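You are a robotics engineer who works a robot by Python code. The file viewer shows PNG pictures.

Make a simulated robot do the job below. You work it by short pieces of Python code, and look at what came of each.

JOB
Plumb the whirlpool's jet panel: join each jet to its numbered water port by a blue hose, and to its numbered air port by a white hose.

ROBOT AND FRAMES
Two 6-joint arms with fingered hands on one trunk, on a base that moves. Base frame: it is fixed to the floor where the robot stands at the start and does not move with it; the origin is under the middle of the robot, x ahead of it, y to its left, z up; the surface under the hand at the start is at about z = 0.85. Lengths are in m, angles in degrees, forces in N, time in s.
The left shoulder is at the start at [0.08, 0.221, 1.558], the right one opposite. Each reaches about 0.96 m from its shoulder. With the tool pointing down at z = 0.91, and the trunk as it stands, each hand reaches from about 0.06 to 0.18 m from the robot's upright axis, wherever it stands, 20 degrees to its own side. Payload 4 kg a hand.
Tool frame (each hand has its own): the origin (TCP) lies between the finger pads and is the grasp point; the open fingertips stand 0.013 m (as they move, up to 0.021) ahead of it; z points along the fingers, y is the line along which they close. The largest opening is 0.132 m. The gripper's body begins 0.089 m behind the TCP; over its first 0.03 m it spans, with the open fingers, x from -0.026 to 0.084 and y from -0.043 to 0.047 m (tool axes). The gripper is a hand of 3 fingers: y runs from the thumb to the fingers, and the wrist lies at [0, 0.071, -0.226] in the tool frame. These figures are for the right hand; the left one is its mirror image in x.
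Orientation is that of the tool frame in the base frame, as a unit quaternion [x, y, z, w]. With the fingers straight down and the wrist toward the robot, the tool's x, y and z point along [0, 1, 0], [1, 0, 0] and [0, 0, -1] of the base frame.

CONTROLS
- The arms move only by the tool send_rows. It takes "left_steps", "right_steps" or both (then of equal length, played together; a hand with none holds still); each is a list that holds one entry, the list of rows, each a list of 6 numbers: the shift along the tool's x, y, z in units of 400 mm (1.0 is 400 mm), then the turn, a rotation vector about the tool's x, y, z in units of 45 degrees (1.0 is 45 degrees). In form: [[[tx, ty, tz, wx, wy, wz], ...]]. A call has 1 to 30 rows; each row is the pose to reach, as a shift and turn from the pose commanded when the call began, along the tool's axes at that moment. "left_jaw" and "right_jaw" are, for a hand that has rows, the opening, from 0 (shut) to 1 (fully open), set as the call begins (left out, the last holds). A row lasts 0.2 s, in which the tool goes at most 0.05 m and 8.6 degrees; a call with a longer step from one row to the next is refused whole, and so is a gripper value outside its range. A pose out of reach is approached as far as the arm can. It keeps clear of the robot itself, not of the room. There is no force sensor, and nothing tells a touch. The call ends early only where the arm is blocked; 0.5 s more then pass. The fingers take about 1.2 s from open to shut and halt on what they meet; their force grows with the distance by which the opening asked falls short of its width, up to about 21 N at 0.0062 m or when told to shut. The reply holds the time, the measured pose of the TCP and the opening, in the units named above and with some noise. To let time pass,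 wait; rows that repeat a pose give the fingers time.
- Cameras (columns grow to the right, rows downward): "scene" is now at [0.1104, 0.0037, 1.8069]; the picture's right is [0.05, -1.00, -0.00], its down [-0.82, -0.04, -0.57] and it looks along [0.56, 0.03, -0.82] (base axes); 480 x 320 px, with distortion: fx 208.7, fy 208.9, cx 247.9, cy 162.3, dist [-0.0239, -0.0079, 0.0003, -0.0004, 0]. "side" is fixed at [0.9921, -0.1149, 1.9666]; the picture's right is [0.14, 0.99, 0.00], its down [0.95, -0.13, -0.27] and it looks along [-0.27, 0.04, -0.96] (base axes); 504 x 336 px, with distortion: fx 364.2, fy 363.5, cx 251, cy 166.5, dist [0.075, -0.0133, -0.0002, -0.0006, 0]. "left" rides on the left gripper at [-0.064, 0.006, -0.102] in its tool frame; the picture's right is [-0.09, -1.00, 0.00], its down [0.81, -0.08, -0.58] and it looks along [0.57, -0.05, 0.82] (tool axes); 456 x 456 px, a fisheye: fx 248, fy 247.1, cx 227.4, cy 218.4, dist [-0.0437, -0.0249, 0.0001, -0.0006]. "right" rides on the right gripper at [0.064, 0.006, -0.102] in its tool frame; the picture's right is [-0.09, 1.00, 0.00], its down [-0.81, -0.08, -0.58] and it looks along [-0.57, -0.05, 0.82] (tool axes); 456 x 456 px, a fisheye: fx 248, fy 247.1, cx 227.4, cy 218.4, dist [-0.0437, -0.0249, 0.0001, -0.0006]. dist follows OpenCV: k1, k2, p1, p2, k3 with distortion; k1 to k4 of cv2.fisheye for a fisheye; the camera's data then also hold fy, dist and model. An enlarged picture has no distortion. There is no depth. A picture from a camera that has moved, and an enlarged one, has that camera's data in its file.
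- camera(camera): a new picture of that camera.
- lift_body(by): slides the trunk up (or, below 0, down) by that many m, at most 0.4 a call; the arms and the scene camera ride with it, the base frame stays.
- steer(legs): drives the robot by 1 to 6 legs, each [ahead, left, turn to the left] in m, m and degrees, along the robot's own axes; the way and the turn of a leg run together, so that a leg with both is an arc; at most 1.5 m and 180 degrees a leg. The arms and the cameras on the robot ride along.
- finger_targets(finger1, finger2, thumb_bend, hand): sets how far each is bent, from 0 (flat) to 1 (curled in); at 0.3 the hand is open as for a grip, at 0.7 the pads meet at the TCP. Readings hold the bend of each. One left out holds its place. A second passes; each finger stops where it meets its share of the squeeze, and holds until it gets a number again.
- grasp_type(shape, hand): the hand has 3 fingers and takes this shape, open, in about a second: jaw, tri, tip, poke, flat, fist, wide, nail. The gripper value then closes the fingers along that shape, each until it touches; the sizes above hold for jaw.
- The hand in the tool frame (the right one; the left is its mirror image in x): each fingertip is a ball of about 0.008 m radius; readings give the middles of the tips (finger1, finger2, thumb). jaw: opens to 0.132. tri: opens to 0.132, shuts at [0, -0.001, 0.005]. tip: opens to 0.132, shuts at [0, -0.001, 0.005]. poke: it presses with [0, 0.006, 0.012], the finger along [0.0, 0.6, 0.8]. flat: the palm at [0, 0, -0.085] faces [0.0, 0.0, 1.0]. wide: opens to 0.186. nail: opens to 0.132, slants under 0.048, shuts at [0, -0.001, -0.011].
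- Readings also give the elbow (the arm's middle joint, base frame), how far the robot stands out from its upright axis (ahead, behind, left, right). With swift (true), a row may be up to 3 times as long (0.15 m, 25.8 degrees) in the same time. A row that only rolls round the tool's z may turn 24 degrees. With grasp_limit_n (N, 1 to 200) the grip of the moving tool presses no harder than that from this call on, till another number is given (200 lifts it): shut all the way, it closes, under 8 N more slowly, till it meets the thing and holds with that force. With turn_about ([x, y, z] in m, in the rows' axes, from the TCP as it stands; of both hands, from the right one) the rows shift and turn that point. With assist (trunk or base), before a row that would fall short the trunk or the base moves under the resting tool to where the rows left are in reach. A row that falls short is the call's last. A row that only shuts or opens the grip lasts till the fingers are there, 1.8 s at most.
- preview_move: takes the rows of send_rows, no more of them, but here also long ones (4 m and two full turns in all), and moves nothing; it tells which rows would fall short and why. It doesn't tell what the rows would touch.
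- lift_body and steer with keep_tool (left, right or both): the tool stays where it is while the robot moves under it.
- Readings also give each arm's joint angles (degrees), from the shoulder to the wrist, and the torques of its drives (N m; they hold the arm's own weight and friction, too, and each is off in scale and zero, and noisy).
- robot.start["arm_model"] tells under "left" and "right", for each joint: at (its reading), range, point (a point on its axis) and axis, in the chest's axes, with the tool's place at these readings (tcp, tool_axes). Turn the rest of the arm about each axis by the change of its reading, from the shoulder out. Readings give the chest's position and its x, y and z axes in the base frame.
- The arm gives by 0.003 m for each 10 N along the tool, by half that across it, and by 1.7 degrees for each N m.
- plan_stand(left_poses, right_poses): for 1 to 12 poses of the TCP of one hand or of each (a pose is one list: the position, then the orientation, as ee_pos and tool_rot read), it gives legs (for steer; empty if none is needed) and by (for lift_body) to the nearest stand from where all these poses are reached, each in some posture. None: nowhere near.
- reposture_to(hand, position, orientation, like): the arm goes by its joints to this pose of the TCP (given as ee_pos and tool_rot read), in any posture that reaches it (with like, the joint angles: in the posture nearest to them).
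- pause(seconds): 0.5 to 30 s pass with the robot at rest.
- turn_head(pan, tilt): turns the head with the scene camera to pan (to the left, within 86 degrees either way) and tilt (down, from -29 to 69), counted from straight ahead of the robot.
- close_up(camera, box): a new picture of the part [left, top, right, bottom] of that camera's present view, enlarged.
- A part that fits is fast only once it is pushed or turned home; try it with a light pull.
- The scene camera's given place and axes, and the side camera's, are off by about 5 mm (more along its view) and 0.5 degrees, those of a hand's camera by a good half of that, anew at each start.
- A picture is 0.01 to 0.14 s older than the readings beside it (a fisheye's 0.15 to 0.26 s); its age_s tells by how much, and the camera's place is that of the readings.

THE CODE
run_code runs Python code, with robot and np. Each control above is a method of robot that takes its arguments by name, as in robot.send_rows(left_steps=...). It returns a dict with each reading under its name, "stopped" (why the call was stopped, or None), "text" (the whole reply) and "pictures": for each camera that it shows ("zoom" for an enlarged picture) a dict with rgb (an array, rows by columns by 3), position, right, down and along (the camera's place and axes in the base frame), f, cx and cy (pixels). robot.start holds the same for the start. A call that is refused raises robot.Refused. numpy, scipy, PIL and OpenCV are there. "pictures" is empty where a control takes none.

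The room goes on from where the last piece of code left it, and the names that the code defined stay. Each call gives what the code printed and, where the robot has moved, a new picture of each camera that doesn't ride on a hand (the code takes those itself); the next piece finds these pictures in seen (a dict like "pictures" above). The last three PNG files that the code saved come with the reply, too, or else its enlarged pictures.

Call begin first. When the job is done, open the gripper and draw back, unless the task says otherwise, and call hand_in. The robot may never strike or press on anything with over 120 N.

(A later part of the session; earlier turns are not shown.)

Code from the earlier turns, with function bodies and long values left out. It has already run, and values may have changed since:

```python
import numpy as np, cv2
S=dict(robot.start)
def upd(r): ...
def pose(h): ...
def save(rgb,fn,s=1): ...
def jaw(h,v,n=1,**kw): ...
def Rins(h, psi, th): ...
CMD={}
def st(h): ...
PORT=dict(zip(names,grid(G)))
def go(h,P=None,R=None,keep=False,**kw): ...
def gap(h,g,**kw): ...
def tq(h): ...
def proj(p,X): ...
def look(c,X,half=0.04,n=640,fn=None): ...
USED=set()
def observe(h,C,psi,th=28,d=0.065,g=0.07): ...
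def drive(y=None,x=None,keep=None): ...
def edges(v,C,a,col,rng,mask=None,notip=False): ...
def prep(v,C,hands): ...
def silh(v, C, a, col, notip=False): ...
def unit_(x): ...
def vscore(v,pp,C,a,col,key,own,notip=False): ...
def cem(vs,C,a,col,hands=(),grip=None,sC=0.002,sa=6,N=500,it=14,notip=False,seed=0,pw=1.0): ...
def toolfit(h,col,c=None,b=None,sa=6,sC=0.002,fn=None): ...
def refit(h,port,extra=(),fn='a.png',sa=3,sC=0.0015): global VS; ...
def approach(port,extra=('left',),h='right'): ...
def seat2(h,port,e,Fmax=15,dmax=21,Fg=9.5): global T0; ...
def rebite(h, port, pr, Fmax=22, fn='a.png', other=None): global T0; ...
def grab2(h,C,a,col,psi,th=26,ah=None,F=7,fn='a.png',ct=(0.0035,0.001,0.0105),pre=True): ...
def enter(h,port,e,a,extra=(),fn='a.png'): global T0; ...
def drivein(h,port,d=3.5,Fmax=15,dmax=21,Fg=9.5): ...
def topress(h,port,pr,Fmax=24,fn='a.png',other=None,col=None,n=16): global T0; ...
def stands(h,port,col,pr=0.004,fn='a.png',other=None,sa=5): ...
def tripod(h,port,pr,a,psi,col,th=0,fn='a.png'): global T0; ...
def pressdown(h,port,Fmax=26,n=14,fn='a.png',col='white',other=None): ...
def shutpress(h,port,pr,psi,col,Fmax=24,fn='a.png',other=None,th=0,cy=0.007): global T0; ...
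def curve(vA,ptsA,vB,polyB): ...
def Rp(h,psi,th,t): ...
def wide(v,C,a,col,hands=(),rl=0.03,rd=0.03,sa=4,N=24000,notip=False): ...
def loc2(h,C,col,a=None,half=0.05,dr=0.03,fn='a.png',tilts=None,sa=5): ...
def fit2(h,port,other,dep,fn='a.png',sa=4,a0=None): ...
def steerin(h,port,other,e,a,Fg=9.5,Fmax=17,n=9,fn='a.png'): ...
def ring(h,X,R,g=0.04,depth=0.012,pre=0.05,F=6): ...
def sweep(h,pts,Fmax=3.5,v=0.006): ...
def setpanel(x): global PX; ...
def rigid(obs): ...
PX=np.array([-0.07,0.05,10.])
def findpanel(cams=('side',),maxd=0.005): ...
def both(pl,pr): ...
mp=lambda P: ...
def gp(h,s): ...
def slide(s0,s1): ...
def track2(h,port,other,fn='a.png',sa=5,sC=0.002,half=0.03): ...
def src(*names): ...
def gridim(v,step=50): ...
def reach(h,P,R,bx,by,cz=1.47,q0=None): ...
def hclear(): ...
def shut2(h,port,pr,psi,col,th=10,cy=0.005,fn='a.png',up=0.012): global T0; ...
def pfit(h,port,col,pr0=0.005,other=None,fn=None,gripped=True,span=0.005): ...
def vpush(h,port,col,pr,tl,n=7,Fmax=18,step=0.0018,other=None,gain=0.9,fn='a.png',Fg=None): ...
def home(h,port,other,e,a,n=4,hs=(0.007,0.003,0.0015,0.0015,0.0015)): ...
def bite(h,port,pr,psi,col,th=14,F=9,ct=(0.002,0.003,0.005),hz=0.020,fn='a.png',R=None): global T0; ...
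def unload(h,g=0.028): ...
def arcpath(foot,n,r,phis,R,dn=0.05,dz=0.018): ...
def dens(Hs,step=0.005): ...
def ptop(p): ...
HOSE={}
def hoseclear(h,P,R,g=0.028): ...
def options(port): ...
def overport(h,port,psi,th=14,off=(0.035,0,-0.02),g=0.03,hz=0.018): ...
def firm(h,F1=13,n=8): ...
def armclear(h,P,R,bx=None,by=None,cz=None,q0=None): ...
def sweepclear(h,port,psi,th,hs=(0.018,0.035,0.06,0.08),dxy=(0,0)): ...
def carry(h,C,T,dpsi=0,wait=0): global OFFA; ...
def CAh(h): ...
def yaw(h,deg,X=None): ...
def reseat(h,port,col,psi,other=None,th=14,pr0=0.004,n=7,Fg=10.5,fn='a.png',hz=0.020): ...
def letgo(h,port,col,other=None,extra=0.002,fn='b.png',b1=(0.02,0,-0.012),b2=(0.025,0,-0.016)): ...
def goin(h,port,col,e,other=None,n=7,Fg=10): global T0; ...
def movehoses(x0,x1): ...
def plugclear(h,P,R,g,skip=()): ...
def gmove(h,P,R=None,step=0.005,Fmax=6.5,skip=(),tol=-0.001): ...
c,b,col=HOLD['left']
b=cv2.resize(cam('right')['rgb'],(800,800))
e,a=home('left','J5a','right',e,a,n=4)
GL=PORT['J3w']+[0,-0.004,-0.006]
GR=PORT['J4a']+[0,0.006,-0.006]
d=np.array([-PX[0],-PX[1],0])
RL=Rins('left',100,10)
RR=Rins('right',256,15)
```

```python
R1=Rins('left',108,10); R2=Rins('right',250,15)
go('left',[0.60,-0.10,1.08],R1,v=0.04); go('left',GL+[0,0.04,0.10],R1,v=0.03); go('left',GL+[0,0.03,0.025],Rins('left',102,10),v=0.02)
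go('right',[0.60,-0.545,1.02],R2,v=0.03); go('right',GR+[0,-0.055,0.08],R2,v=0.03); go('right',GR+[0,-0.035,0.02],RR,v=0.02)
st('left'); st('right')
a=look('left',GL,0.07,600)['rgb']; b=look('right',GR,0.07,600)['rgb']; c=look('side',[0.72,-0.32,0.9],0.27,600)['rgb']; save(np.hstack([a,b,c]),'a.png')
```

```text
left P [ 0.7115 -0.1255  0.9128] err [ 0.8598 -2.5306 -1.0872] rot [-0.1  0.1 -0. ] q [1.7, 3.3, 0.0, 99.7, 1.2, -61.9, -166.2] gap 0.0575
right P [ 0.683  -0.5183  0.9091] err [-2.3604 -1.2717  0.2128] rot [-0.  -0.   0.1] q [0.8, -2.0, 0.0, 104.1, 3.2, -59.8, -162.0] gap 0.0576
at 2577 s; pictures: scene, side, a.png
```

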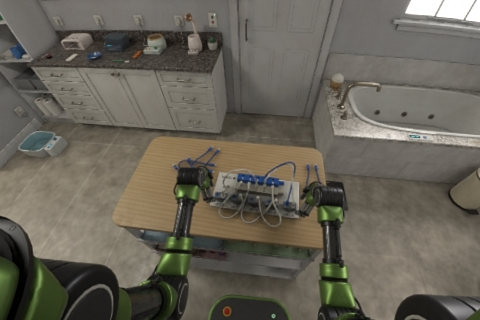

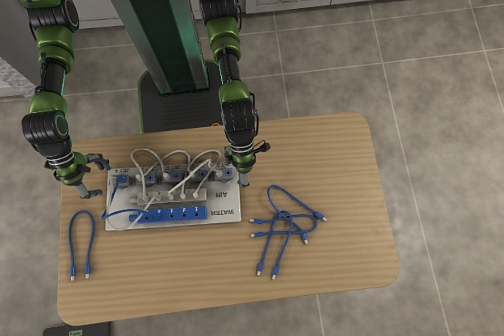

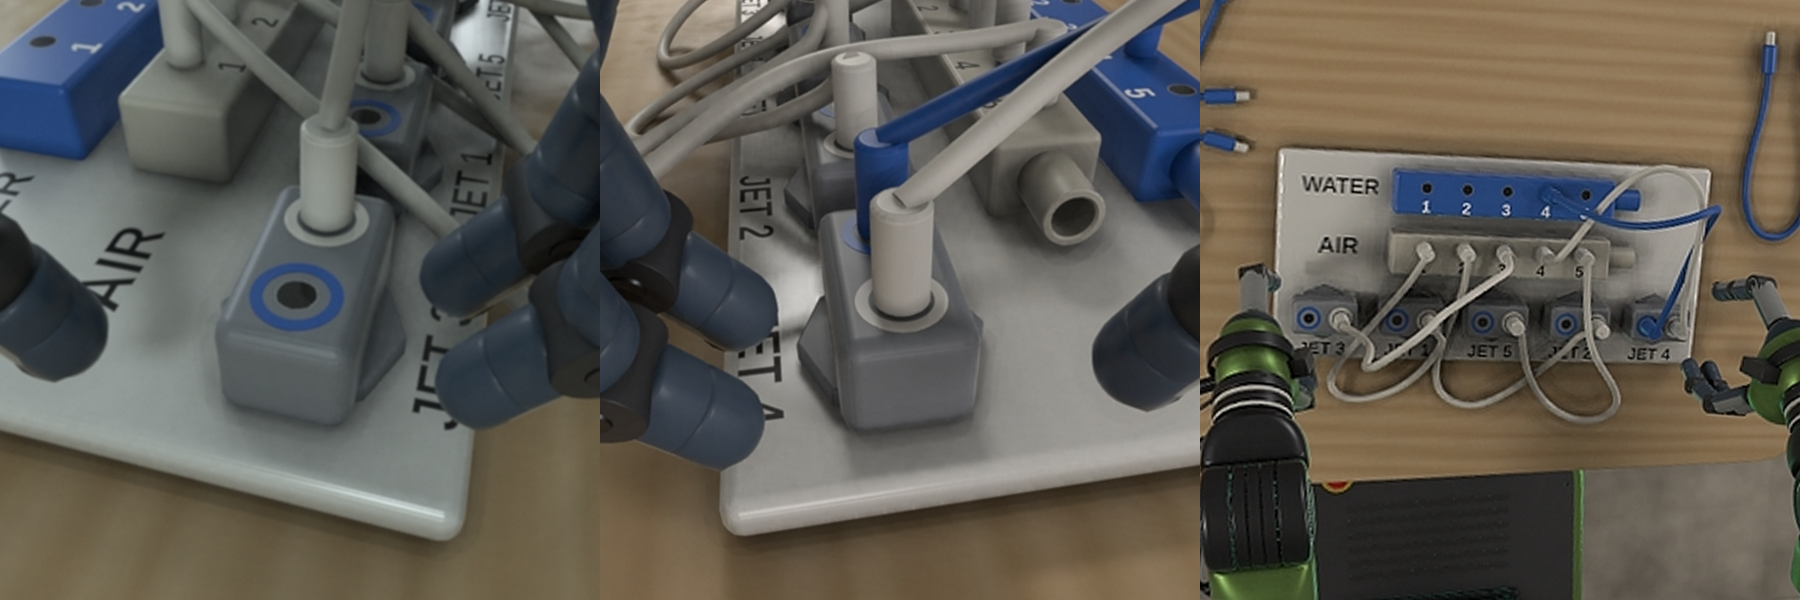

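```python
GL[2]=GR[2]=0.8905
gmove('left',GL,RL); gmove('right',GR,RR)
jaw('left',0,n=7,grasp_limit_n=21); jaw('right',0,n=7,grasp_limit_n=21)
for h in ('left','right'): print((np.array(S[h+'_fingertips'])*1000).round(1).tolist()); st(h)
a=look('left',GL,0.05,600)['rgb']; b=look('right',GR,0.05,600)['rgb']; save(np.hstack([a,b]),'a.png')
```

```text
[[-11.8, 19.3, 4.8], [11.3, 24.5, 4.2], [-0.1, -23.5, 2.8]]
left P [ 0.7097 -0.1533  0.8882] err [-0.9402 -0.3306 -2.3   ] rot [-0.2 -0.1 -0.2] q [-2.1, 2.9, 0.0, 96.0, 0.0, -57.5, -164.5] gap 0.0303
[[11.6, 15.4, 4.6], [-11.3, 17.4, 4.5], [0.1, -26.8, 2.8]]
right P [ 0.681  -0.482   0.8897] err [-4.3604  0.0283 -0.8   ] rot [0.1 0.1 0.3] q [-4.8, -2.3, 0.0, 101.4, -1.0, -56.8, -155.7] gap 0.0285
at 2594 s; pictures: scene, side, a.png
```

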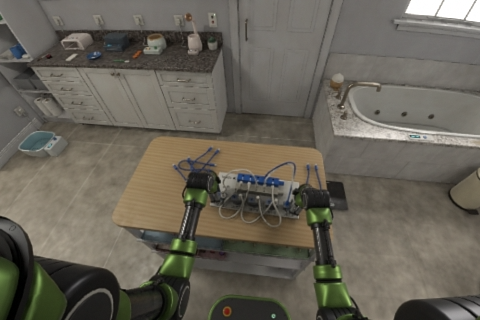

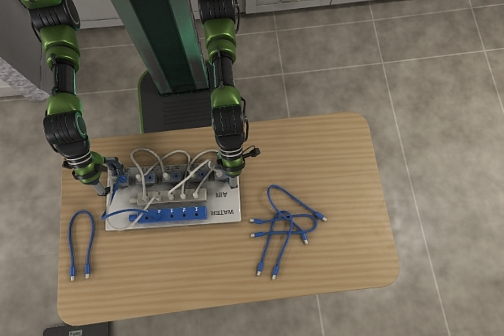

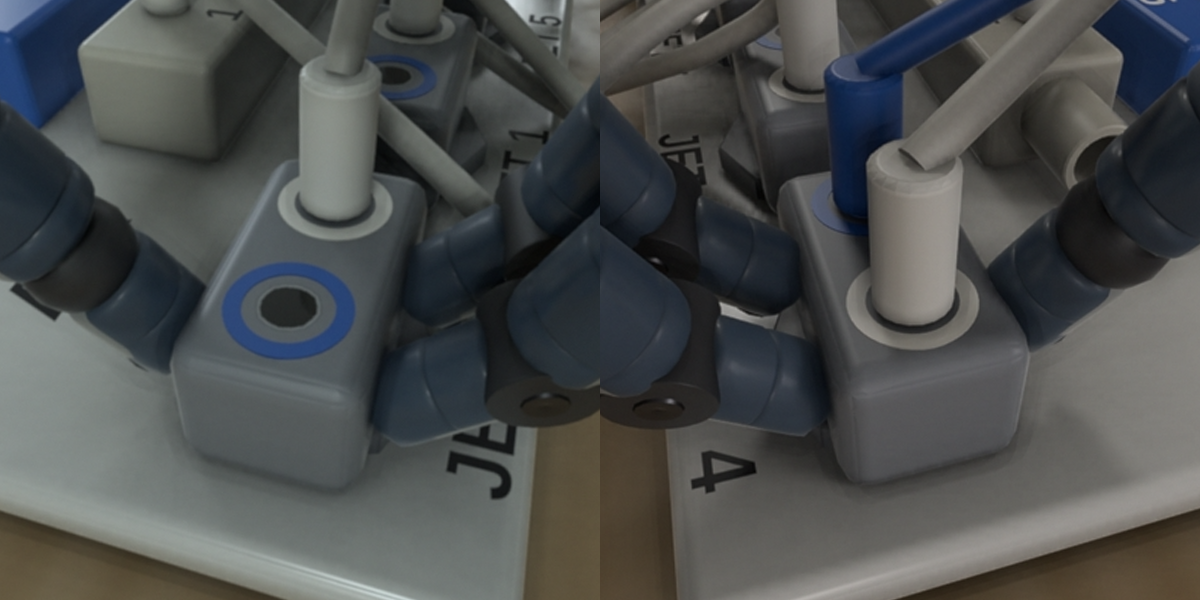

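```python
PXs=PX.copy(); G0={h:(CMD[h][0].copy(),CMD[h][1].copy()) for h in ('left','right')}; TQ={h:tq(h) for h in ('left','right')}
slide(0,0.25); slide(0.25,0.5)
for h in ('left','right'): print((np.array(S[h+'_fingertips'])*1000).round(1).tolist())
a=look('left',pose('left')[0],0.05,600)['rgb']; b=look('right',pose('right')[0],0.05,600)['rgb']; save(np.hstack([a,b]),'a.png')
```

```text
0.25 [-3.9  5.4 -0.6] [-2.3  3.6 -1.7] [-0.8  2.2 -2.1] [-5.3  3.  -0.7]
0.5 [-4.1  5.4 -0.8] [-1.5  4.2 -2.7] [-1.5  3.2 -2.4] [-5.2  3.7  0.5]
[[-12.8, 20.1, 5.0], [11.3, 24.5, 4.2], [0.0, -21.9, 3.0]]
[[11.6, 15.4, 4.6], [-12.4, 19.2, 5.2], [0.1, -26.8, 2.8]]
at 2598 s; pictures: scene, side, a.png
```

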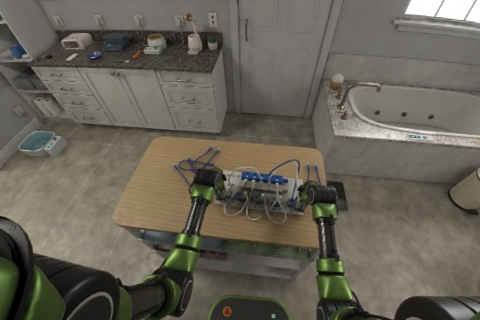

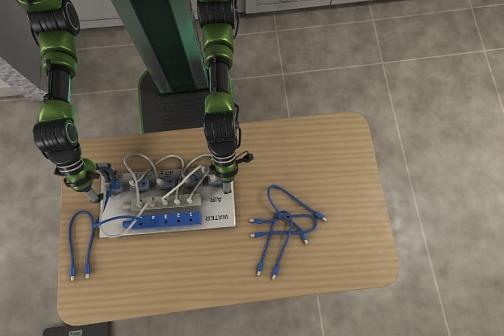

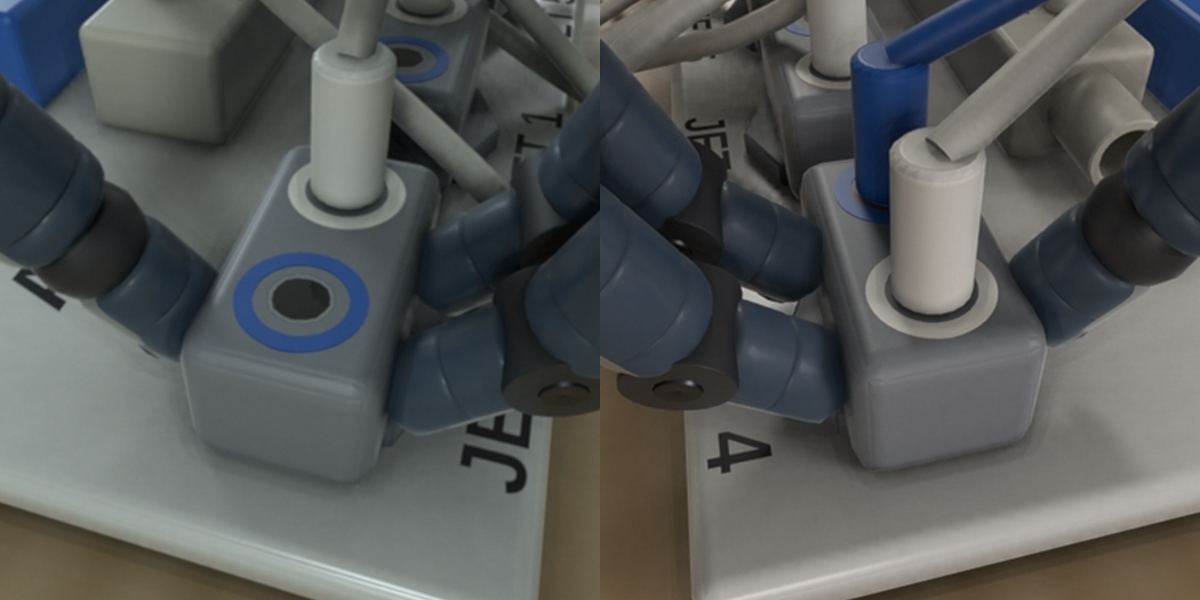

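```python
slide(0.5,0.75); slide(0.75,1.0); slide(1.0,0.95)
old=PX.copy(); setpanel(PXs*0.06); 
gap('left',0.058,grasp_limit_n=200); gap('right',0.058,grasp_limit_n=200); upd(robot.pause(seconds=0.6))
gmove('left',CMD['left'][0]+[0,0.035,0.02],step=0.008); gmove('right',CMD['right'][0]+[0,-0.035,0.02],Rins('right',250,15),step=0.008)
gmove('left',CMD['left'][0]+[0,0.03,0.08],Rins('left',108,10),step=0.02); gmove('right',CMD['right'][0]+[-0.02,-0.03,0.08],Rins('right',240,15),step=0.02)
findpanel(('side',),maxd=0.008); findpanel(('side',)); movehoses(old,PX)
look('side',[0.78,-0.38,0.9],0.28,1000,'b.png')
```

```text
0.75 [-4.7  4.7  0.9] [-3.2  4.7 -0. ] [-0.7  3.4 -1.8] [-5.4  1.7  0.3]
1.0 [-4.   5.7  0.2] [-2.7  5.4 -0.1] [-1.3  3.1 -2.3] [-5.4  2.7  1.2]
0.95 [-1.9  2.2 -1.7] [-1.2  3.3  0.2] [-0.1  1.  -2. ] [-3.9  0.5  1.2]
panel [-0.0015  0.0047  0.1607] 0.05 8 ['J2w', 'J5w', 'J1w', 'J3w', 'W5', 'W3', 'W2', 'W1']
panel [-0.0015  0.0047  0.175 ] 0.04 8 ['J2w', 'J5w', 'J1w', 'J3w', 'W5', 'W3', 'W2', 'W1']
at 2623 s; pictures: scene, side, b.png
```

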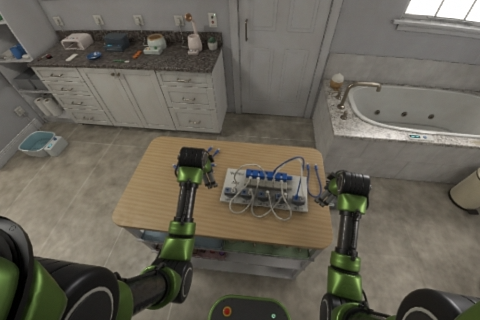

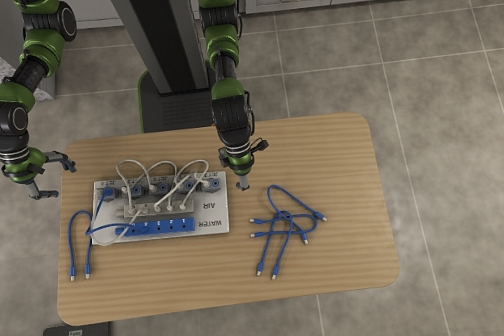

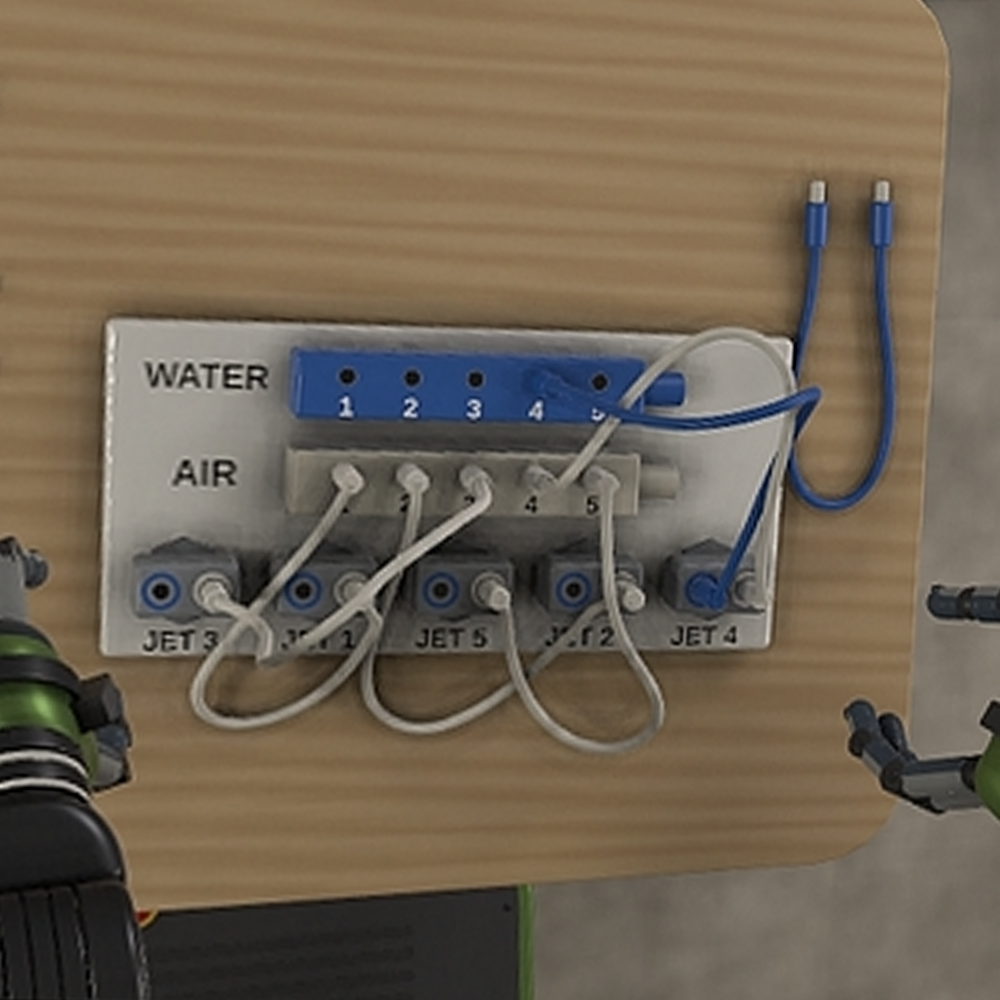

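```python
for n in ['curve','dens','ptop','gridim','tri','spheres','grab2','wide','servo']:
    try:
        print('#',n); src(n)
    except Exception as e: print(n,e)
go('right',[0.70,-0.64,1.03],Rins('right',245,45),v=0.03)
X=np.array([0.80,-0.46,0.98])
V1=look('side',X,0.13,800); V2=look('right',X,0.12,800); V3=look('scene',X,0.13,800)
save(np.hstack([gridim(V1['rgb']),gridim(V2['rgb'])]),'a.png'); save(gridim(V3['rgb']),'b.png')
```

```text
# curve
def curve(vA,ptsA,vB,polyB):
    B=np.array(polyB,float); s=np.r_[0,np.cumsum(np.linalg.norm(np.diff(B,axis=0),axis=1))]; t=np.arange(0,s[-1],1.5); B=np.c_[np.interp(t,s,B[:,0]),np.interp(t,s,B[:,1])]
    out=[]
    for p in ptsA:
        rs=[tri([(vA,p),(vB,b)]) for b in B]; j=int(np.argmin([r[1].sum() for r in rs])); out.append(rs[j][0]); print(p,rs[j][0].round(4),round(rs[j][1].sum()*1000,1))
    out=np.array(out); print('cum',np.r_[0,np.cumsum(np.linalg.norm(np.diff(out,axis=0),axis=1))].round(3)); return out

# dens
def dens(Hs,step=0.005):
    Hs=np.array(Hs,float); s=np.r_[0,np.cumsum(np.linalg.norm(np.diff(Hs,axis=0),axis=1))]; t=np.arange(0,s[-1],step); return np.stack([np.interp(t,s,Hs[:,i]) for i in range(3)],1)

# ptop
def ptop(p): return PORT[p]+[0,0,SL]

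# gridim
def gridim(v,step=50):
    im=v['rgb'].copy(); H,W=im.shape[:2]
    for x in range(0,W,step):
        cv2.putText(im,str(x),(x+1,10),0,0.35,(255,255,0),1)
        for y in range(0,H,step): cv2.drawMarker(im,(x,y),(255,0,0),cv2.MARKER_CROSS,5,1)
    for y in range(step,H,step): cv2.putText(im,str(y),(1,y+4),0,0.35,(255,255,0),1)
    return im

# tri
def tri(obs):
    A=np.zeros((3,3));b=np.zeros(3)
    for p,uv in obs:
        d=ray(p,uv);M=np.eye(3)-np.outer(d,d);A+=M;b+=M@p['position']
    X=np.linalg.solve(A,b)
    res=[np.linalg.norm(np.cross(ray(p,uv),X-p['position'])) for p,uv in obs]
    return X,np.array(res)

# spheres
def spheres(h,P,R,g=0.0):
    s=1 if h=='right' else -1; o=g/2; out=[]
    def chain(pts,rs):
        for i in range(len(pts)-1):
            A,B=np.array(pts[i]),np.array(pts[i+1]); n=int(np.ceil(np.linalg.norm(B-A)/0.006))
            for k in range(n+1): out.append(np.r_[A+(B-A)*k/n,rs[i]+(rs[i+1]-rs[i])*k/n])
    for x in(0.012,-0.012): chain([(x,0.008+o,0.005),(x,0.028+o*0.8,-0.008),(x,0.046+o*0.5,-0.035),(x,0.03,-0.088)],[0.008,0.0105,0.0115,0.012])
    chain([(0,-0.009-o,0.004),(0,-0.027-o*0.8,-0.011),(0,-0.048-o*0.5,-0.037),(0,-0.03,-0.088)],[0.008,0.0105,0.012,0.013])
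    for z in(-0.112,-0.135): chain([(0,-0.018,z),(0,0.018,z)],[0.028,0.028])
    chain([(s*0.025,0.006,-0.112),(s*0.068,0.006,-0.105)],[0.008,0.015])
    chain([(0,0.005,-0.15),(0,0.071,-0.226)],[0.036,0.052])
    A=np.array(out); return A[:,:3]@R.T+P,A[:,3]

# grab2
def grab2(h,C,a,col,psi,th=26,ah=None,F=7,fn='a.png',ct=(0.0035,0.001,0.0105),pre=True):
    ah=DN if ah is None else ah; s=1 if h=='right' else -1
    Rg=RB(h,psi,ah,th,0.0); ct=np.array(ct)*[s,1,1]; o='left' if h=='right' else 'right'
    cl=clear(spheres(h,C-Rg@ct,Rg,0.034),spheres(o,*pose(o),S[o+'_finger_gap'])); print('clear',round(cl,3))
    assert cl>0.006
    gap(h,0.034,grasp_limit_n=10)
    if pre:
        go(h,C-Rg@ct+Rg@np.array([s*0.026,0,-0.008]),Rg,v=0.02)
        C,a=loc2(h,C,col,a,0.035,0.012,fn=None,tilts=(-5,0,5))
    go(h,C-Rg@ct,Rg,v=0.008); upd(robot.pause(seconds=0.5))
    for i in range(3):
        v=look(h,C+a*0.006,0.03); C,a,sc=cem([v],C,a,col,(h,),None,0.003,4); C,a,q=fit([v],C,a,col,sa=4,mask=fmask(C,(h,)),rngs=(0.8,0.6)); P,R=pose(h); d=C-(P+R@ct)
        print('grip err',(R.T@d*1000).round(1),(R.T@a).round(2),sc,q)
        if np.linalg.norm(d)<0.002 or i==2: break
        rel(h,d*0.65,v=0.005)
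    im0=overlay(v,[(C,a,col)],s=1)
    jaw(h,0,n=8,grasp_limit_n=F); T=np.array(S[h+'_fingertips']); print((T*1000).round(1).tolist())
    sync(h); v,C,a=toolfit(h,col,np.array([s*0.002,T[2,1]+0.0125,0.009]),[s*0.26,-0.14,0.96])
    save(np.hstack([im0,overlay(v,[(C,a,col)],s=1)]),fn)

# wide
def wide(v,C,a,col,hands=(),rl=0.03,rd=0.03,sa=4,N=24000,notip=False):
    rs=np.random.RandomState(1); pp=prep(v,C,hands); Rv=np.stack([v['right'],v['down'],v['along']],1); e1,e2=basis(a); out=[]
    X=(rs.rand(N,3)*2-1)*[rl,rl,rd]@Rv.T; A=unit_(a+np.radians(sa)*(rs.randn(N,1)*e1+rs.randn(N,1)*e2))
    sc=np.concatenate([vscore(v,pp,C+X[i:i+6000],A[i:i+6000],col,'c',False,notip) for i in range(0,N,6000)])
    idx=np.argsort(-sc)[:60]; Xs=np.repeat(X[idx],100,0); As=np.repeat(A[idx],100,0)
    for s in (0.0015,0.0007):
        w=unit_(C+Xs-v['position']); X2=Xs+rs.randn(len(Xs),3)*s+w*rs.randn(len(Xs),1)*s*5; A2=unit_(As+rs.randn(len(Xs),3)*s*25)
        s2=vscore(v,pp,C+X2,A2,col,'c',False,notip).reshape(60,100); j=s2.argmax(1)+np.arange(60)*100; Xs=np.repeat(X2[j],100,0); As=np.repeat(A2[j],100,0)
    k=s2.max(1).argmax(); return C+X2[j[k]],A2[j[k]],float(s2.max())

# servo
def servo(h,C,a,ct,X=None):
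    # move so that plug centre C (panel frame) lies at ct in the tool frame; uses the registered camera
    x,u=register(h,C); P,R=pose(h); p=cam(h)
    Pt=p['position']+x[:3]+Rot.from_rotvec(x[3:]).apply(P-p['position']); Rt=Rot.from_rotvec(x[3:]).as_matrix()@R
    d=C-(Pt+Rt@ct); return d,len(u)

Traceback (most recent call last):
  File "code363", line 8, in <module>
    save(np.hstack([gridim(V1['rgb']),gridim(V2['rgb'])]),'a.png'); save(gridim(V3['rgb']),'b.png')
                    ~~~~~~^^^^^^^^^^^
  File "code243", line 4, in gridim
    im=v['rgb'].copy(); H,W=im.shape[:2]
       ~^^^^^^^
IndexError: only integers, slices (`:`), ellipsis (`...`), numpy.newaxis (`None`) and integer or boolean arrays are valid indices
at 2625 s; pictures: scene, side, 6040_zoom.png, 6042_zoom.png, 6044_zoom.png
```

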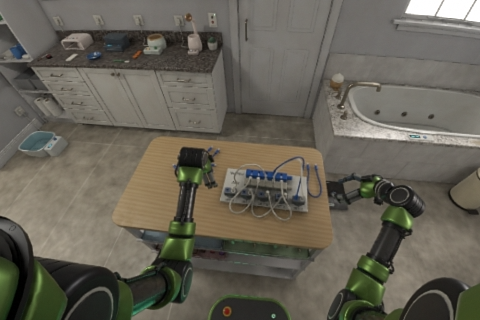

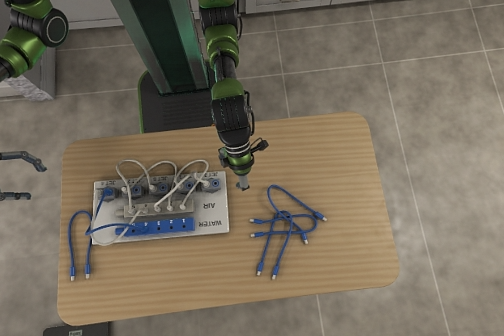

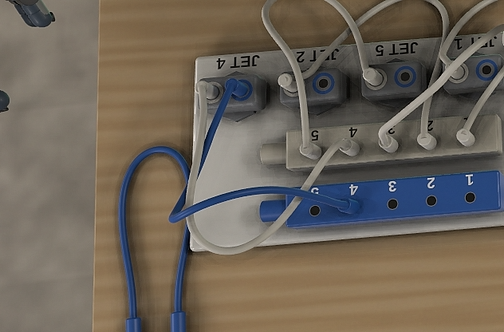

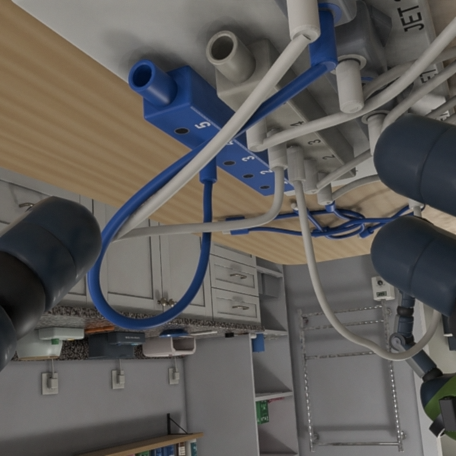

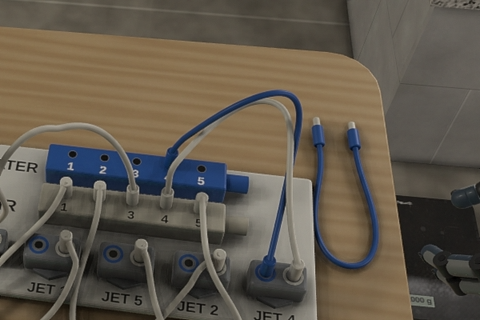

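```python
save(np.hstack([gridim(V1),gridim(V3)]),'a.png'); save(gridim(V2),'b.png')
```

```text
at 2625 s; pictures: a.png, b.png
```

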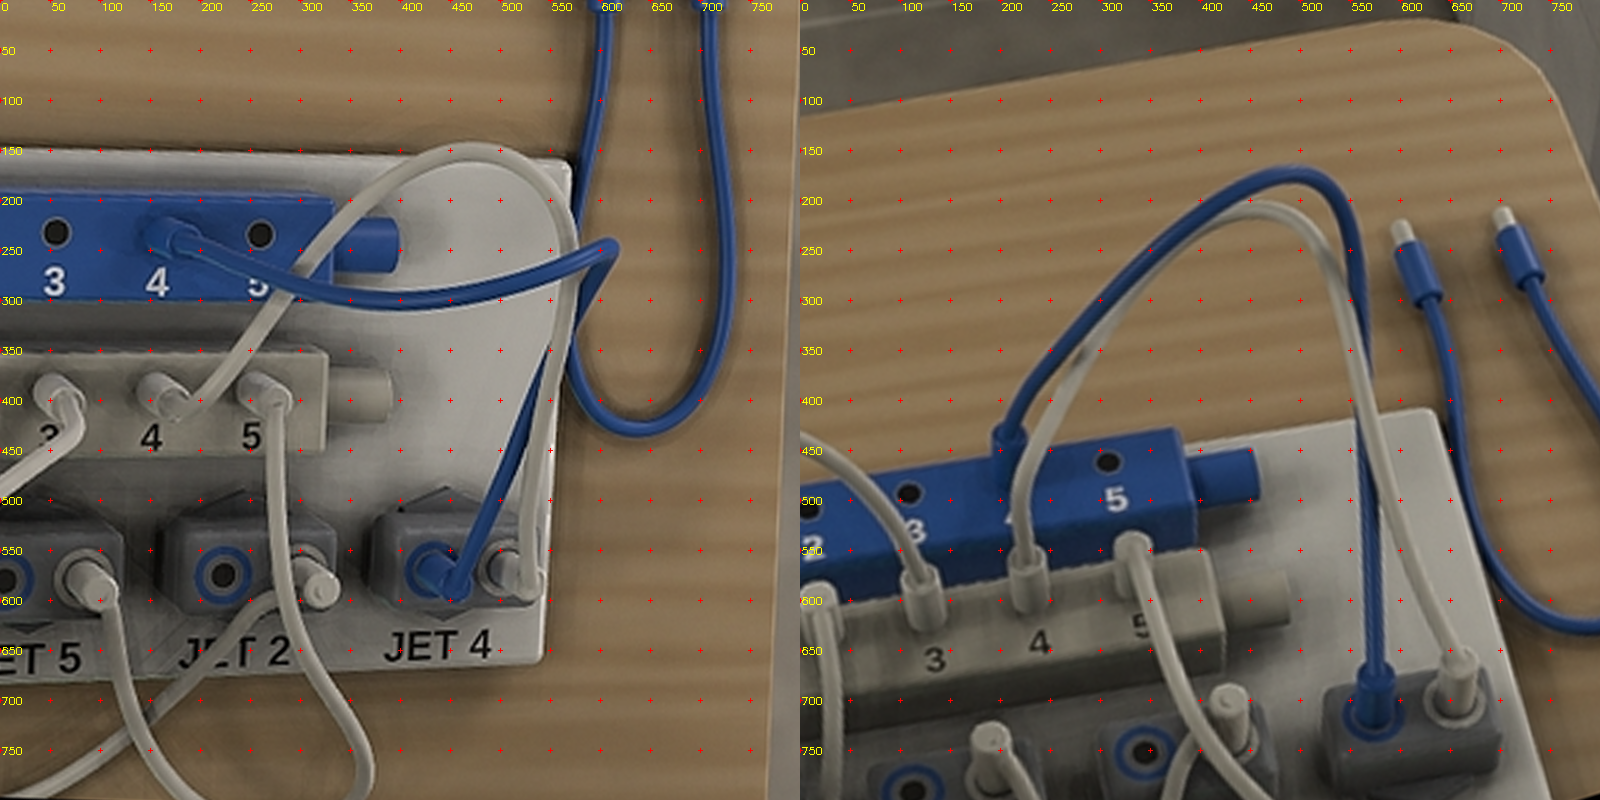

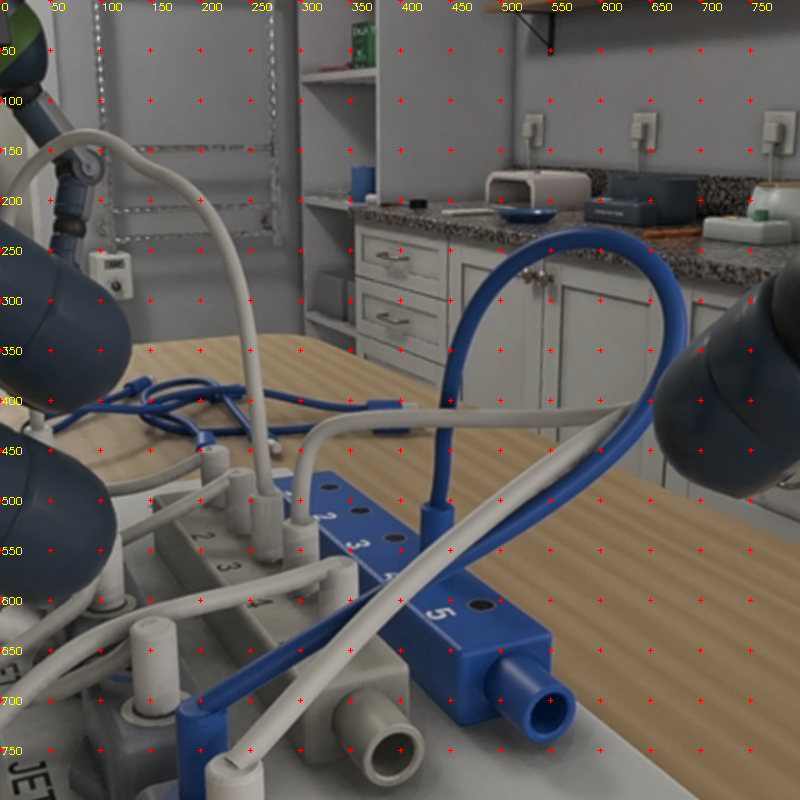

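```python
Hw=curve(V3,[(222,500),(245,420),(290,340),(345,272),(400,228),(455,208),(505,235),(540,300),(570,400),(610,520),(650,630)],V1,[(178,413),(195,405),(240,355),(290,285),(335,220),(400,170),(470,150),(535,180),(567,235),(565,320),(550,400),(533,490),(527,590)])
Hb=curve(V3,[(230,385),(280,320),(350,250),(420,198),(490,174),(540,205),(558,280),(568,380),(572,500),(577,640)],V1,[(178,237),(250,270),(330,295),(410,301),(500,287),(570,262),(610,245),(595,280),(560,340),(525,430),(490,520),(457,590)])
HOSE['W4']=dens([ptop('A4')]+list(Hw)+[ptop('J4a')]); HOSE['B4']=dens([ptop('W4')]+list(Hb)+[ptop('J4w')])
def opts2(port,ths=(14,)):
    for h in ('right','left'):
        s=1 if h=='right' else -1
        for th in ths:
            row=[]
            for psi in range(0,360,20):
                R=Rins(h,psi,th); cs=[hoseclear(h,PORT[port]+[0,0,z]-R@[s*0.002,0.003,0.005],R) for z in (0.018,0.035)]
                m={k:min(c[k] for c in cs) for k in cs[0]}; k=min(m,key=m.get); row.append('%d:%d%s'%(psi,m[k],k if m[k]<8 else ''))
            print(port,h,th,' '.join(row))
for p in ('W5','J5w','W2','J2w','W1','J1w','W3','J3w'): opts2(p)
```

```text
(222, 500) [ 0.7962 -0.3988  0.9494] 0.2
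(245, 420) [ 0.8155 -0.4113  0.9643] 0.0
(290, 340) [ 0.8442 -0.433   0.9649] 0.1
(345, 272) [ 0.868  -0.4577  0.9655] 0.2
(400, 228) [ 0.8777 -0.4795  0.9715] 0.0
(455, 208) [ 0.8085 -0.4796  1.0603] 0.0
(505, 235) [ 0.8625 -0.5127  0.9757] 0.0
(540, 300) [ 0.8212 -0.5129  0.9901] 0.0
(570, 400) [ 0.8605 -0.5402  0.8752] 0.0
(610, 520) [ 0.7616 -0.5222  0.9432] 0.0
(650, 630) [ 0.7273 -0.5267  0.9262] 0.0
cum [0.    0.027 0.063 0.098 0.122 0.235 0.34  0.384 0.508 0.63  0.668]
(230, 385) [ 0.844  -0.4114  0.9469] 0.1
(280, 320) [ 0.8383 -0.4289  0.9842] 0.1
(350, 250) [ 0.7688 -0.4378  1.0986] 0.0
(420, 198) [ 0.806  -0.4679  1.0711] 0.1
(490, 174) [ 0.8377 -0.4991  1.0383] 0.0
(540, 205) [ 0.8497 -0.5204  1.0036] 0.0
(558, 280) [ 0.8422 -0.5259  0.9717] 0.1
(568, 380) [ 0.8062 -0.5196  0.9636] 0.1
(572, 500) [ 0.7682 -0.5107  0.9496] 0.0
(577, 640) [ 0.7273 -0.5016  0.9298] 0.0
cum [0.    0.042 0.176 0.231 0.286 0.329 0.362 0.399 0.441 0.487]
W5 right 14 0:-12W4 20:-11W4 40:-12W4 60:-12W4 80:-4B4 100:-14B4 120:-25B4 140:-28B4 160:-25B4 180:-25B4 200:-28B4 220:-33B4 240:-32B4 260:-25B4 280:-18W4 300:-18W4 320:-13W4 340:-13W4
W5 left 14 0:-13W4 20:-13W4 40:-12W4 60:-6W4 80:-9B4 100:-12B4 120:-23B4 140:-33B4 160:-34B4 180:-33B4 200:-32B4 220:-28B4 240:-24B4 260:-21B4 280:-19W4 300:-22W4 320:-15W4 340:-14W4
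J5w right 14 0:-7B4 20:-11W3 40:-10W3 60:-3W3 80:2W3 100:3W3 120:7W3 140:1plug 160:-9plug 180:-11plug 200:-3plug 220:7plug 240:13 260:-5W3 280:-6W3 300:0plug 320:-9plug 340:-15B4
J5w left 14 0:-13plug 20:-10W3 40:-8W3 60:-3W3 80:-8W3 100:3W3 120:-4plug 140:-10plug 160:-8plug 180:-6plug 200:-14plug 220:-6plug 240:-15B4 260:-10B4 280:-2W3 300:1W3 320:3W3 340:-6plug
W2 right 14 0:17 20:20 40:13 60:10 80:3plug 100:3W3 120:-12W3 140:1W3 160:-7W3 180:-11W3 200:4W3 220:4W3 240:0W3 260:-6B4 280:-4W3 300:-3W3 320:8 340:13
W2 left 14 0:13 20:16 40:13 60:6plug 80:5plug 100:-2W3 120:0W3 140:-4W3 160:-12W3 180:-8W3 200:3W3 220:1W3 240:4W3 260:-4B4 280:-11W3 300:-3W3 320:13 340:10
J2w right 14 0:-37B4 20:-42B4 40:-28B4 60:-11B4 80:5B4 100:11 120:9 140:1plug 160:-9plug 180:-11plug 200:-3plug 220:7plug 240:15 260:11 280:4B4 300:-5B4 320:-12B4 340:-24B4
J2w left 14 0:-17B4 20:-8B4 40:-4B4 60:6W3 80:11 100:3W4 120:-4plug 140:-10plug 160:-8plug 180:-6plug 200:-14plug 220:-6plug 240:2plug 260:-8B4 280:-25B4 300:-41B4 320:-39B4 340:-28B4
W1 right 14 0:29 20:33 40:24 60:13 80:3plug 100:3plug 120:10 140:9 160:8 180:-2W3 200:-11W3 220:-7W3 240:1plug 260:3plug 280:4plug 300:8 320:13 340:19
W1 left 14 0:28 20:21 40:14 60:6plug 80:5plug 100:1plug 120:3plug 140:9 160:10 180:-5W3 200:-9W3 220:-4W3 240:8 260:2plug 280:5plug 300:10 320:14 340:28
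J1w right 14 0:-29W3 20:-23W3 40:-21W3 60:-30W3 80:-29W3 100:-27W3 120:-26W3 140:-24W3 160:-13W3 180:-12W3 200:-10W3 220:2W3 240:3W3 260:-9W3 280:-20W3 300:-28W3 320:-28W3 340:-28W3
J1w left 14 0:-29W3 20:-25W3 40:-21W3 60:-26W3 80:-29W3 100:-27W3 120:-26W3 140:-29W3 160:-17W3 180:-11W3 200:-14plug 220:-6plug 240:2plug 260:-4W3 280:-14W3 300:-24W3 320:-28W3 340:-28W3
W3 right 14 0:-12B4 20:-8B4 40:-3plug 60:4plug 80:-11W3 100:-6W3 120:-3W4 140:-13W4 160:-13W4 180:-14B4 200:-1B4 220:-5W3 240:-12W3 260:-8B4 280:-10B4 300:-11W4 320:-9B4 340:-11plug
W3 left 14 0:-9B4 20:-2plug 40:8 60:-2W3 80:-10W3 100:-11W3 120:-5W4 140:-15W3 160:-11B4 180:-10B4 200:-13B4 220:-3plug 240:-14B4 260:-11W3 280:1W4 300:-13W4 320:-12W4 340:-13B4
J3w right 14 0:-11W3 20:-10plug 40:-9plug 60:-2plug 80:6plug 100:14 120:9 140:1plug 160:-9plug 180:-11plug 200:-14W3 220:-19W3 240:-14W3 260:-12W3 280:-15W3 300:-14W3 320:-9plug 340:-12plug
J3w left 14 0:-13plug 20:-6plug 40:3plug 60:12 80:12 100:4plug 120:-4plug 140:-10plug 160:-12W3 180:-10W3 200:-14plug 220:-15W3 240:-14W3 260:-12W3 280:-15W3 300:-19W3 320:-14W3 340:-7W3
at 2625 s; pictures: none, as the robot has not moved
```

```python
Hw=curve(V1,[(195,405),(240,355),(290,285),(335,220),(400,170)],V2,[(300,520),(305,450),(330,422),(400,415),(500,416),(580,415),(630,408),(655,400)])
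Hw2=curve(V1,[(535,180),(567,235),(565,320),(550,400),(533,490)],V2,[(660,395),(630,412),(580,445),(520,490),(450,545),(380,615),(300,700),(245,760)])
Hb=curve(V1,[(250,270),(330,295),(410,301),(500,287),(570,262)],V2,[(440,505),(447,400),(465,320),(510,265),(560,240),(600,237),(645,255),(672,300),(675,340)])
Hb2=curve(V1,[(595,280),(560,340),(525,430),(490,520)],V2,[(675,340),(655,400),(610,460),(540,515),(450,565),(350,620),(215,700)])
```

```text
(195, 405) [ 0.7968 -0.3994  0.9504] 0.1
(240, 355) [ 0.8143 -0.4117  0.961 ] 0.0
(290, 285) [ 0.8369 -0.4284  0.9629] 0.2
(335, 220) [ 0.8575 -0.4435  0.9638] 0.2
(400, 170) [ 0.8734 -0.4644  0.9679] 0.1
cum [0.    0.024 0.052 0.078 0.104]
(535, 180) [ 0.8678 -0.5032  0.9831] 6.7
(567, 235) [ 0.8523 -0.5152  0.9872] 0.0
(565, 320) [ 0.8228 -0.5186  0.978 ] 0.1
(550, 400) [ 0.7933 -0.5193  0.9635] 0.0
(533, 490) [ 0.7578 -0.522   0.9419] 0.1
cum [0.    0.02  0.051 0.084 0.126]
(250, 270) [ 0.84   -0.4194  0.9474] 0.0
(330, 295) [ 0.8368 -0.4339  0.9877] 0.0
(410, 301) [ 0.8373 -0.4528  1.0107] 0.1
(500, 287) [ 0.8426 -0.477   1.0262] 0.1
(570, 262) [ 0.8495 -0.5     1.027 ] 0.1
cum [0.    0.043 0.073 0.102 0.126]
(595, 280) [ 0.8368 -0.526   0.9855] 0.1
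(560, 340) [ 0.8138 -0.5221  0.965 ] 0.1
(525, 430) [ 0.7807 -0.516   0.9494] 0.1
(490, 520) [ 0.7464 -0.5093  0.9337] 0.1
cum [0.    0.031 0.068 0.106]
at 2625 s; pictures: none, as the robot has not moved
```

```python
HOSE['W4']=dens([ptop('A4')]+list(Hw)+[[0.877,-0.487,0.976],[0.868,-0.505,0.983]]+list(Hw2[1:])+[ptop('J4a')])
HOSE['B4']=dens([ptop('W4')]+list(Hb)+[[0.849,-0.519,1.01]]+list(Hb2)+[ptop('J4w')])
HOSE['L5']=dens([ptop('A5'),(0.76,-0.437,0.918),(0.725,-0.440,0.908),(0.695,-0.45,0.89),(0.66,-0.47,0.88),(0.635,-0.45,0.88),(0.65,-0.405,0.89),(0.70,-0.38,0.895),PORT['J5a']+[-0.005,0,0.015]])
HOSE['L2']=dens([ptop('A2'),(0.76,-0.32,0.905),(0.72,-0.308,0.885),(0.67,-0.305,0.86),(0.645,-0.335,0.855),(0.67,-0.39,0.86),(0.715,-0.435,0.895),PORT['J2a']+[0,0.005,0.015]])
HOSE['L1']=dens([ptop('A1'),(0.765,-0.265,0.905),(0.72,-0.235,0.88),(0.67,-0.205,0.857),(0.648,-0.23,0.855),(0.675,-0.285,0.865),(0.715,-0.30,0.905),ptop('J1a')])
def drawh(v,fn='a.png'):
    im=v['rgb'].copy()
    for k,Hs in HOSE.items():
        for u in proj(v,Hs): cv2.circle(im,(int(u[0]),int(u[1])),2,(255,0,0),-1)
    if fn: save(im,fn)
    return im
drawh(look('side',[0.76,-0.37,0.92],0.22,1000))
U0=set(USED)
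for p in ('A4','A3'):
    USED.discard(p); opts2(p); USED.add(p)
opts2('W5',(14,25))
```

```text
A4 right 14 0:-11W3 20:-12W3 40:-14B4 60:-12W4 80:-8B4 100:-13W3 120:2W3 140:-10W3 160:-12W3 180:-12W3 200:-9W3 220:-3plug 240:-11W4 260:-12B4 280:2B4 300:-9B4 320:-10L5 340:-11plug
A4 left 14 0:-11W3 20:-11W3 40:-12B4 60:-12B4 80:-5B4 100:-8W3 120:0L5 140:-5L5 160:-13W3 180:-10W3 200:-11plug 220:-7W4 240:-13B4 260:-12B4 280:-8B4 300:-13B4 320:-4plug 340:-12W3
A3 right 14 0:-12W4 20:-11W4 40:-13W3 60:-20W3 80:-18W3 100:-15W3 120:-17W3 140:-17W3 160:-11plug 180:-12W3 200:-11W4 220:-10W4 240:4plug 260:10 280:11 300:-15B4 320:-6plug 340:-11W4
A3 left 14 0:-11W4 20:-12W3 40:-9W3 60:-16W3 80:-18W3 100:-15W3 120:-17W3 140:-21W3 160:-15W3 180:-12W4 200:-12W4 220:-12W4 240:-5W4 260:10 280:6B4 300:-10B4 320:-4plug 340:-7L2
W5 right 14 0:-9B4 20:-9W4 40:-12W4 60:-12W4 80:3L5 100:3plug 120:2W3 140:-6plug 160:-11plug 180:-7B4 200:-16B4 220:-25B4 240:-25B4 260:-23B4 280:-24B4 300:-25B4 320:-16B4 340:-12B4
W5 right 25 0:-12W4 20:-9W4 40:-10W4 60:-11W4 80:-4W4 100:1L5 120:-15W3 140:-8plug 160:-12plug 180:-5B4 200:-11W4 220:-11W4 240:-21B4 260:-24B4 280:-24B4 300:-19B4 320:-8B4 340:-9W4
W5 left 14 0:-5plug 20:-13W4 40:-13W4 60:-6W4 80:-9W4 100:1plug 120:3W3 140:2B4 160:-4plug 180:-11B4 200:-13B4 220:-22B4 240:-25B4 260:-23B4 280:-24B4 300:-27B4 320:-21B4 340:-12B4
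W5 left 25 0:-10W4 20:-14plug 40:-9W4 60:-11W4 80:-11W4 100:-2W4 120:-13W3 140:5plug 160:-5plug 180:-9B4 200:-4B4 220:-12W4 240:-18B4 260:-24B4 280:-24B4 300:-23B4 320:-9B4 340:-10B4
at 2625 s; pictures: a.png
```

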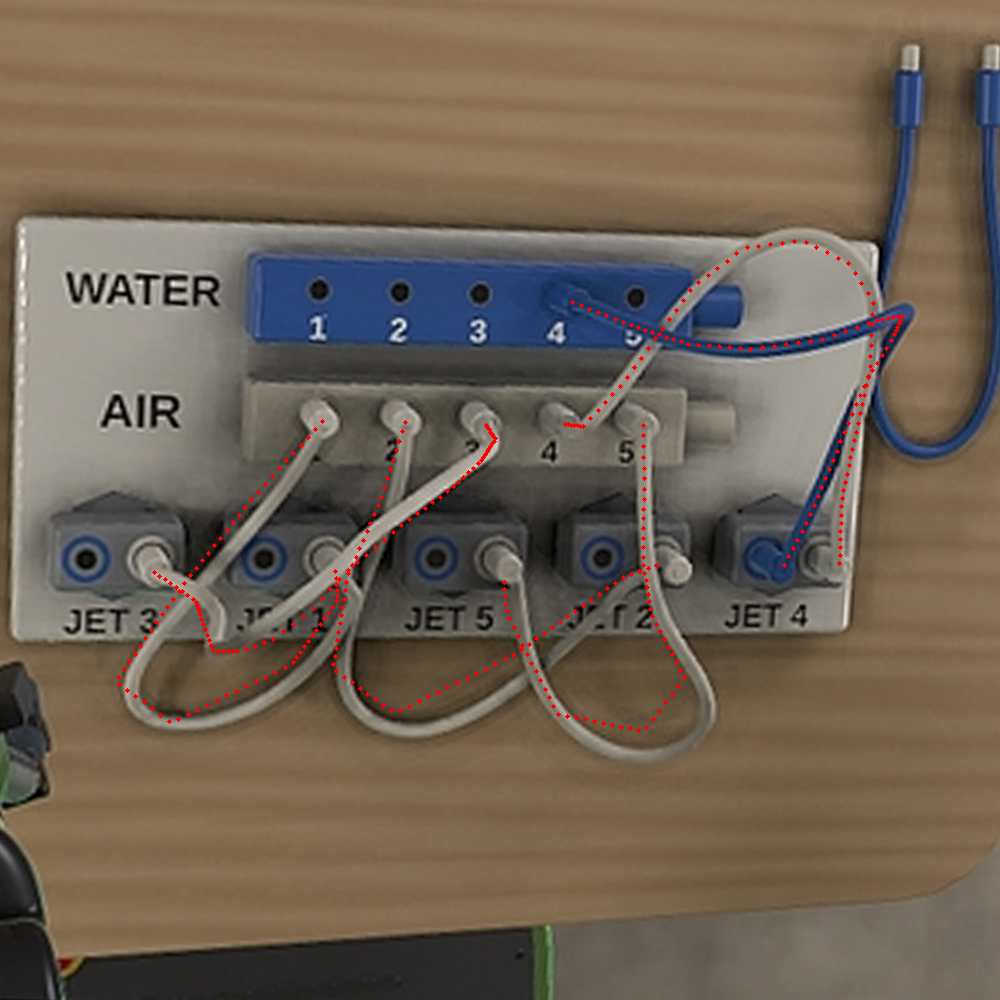

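```python
go('right',[0.60,-0.55,1.03],Rins('right',220,35),v=0.03)
observe('right',PORT['A4']+[0,0,0.02],195,th=30,d=0.16,g=0.10); st('right'); upd(robot.pause(seconds=0.5))
def survey(h,ports,other=None,fn='a.png',n=380):
    ims=[]; out={}
    for p in ports:
        col='blue' if (p[0]=='W' or p[-1]=='w') else 'white'
        try:
            pr,tl,sc,im,vs,pl=pfit(h,p,col,0.002,other,gripped=False); out[p]=round(pr*1000,1); print(p,'proud %.1f'%(pr*1000),tl.round(1),round(sc))
            im=cv2.resize(im,(n,n),interpolation=cv2.INTER_AREA); cv2.putText(im,'%s %.1f'%(p,pr*1000),(5,20),0,0.6,(255,255,0),2); ims.append(im)
        except Exception as ex: print(p,'failed',repr(ex)[:80])
    while len(ims)%5 and len(ims)>5: ims.append(np.zeros_like(ims[0]))
    save(np.vstack([np.hstack(ims[i:i+5]) for i in range(0,len(ims),5)]),fn); return out
survey('right',['A1','A2','A3','A4','A5','J5a','J2a','J1a','W4'])
```

```text
right P [ 0.6469 -0.4363  0.9831] err [ 3.6297 -3.3444  1.7389] rot [-0.1  0.1  0.1] q [-28.6, -6.8, 0.0, 117.7, -45.7, -91.6, -75.0] gap 0.0998
A1 proud 0.7 [-2.1  0.1] 14
A2 proud -0.4 [1.  0.1] 17
A3 proud 1.3 [-0.2  2.6] 21
A4 proud 2.0 [-1.2  0.8] 19
A5 proud 0.1 [0.1 1.2] 18
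J5a proud 0.6 [-0.4 -0.8] 17
J2a proud 1.0 [-2.6  0.3] 12
J1a proud 0.3 [-3.6 -1.1] 5
W4 proud 0.5 [ 0.6 -3.4] 17
at 2630 s; pictures: scene, side, a.png
```

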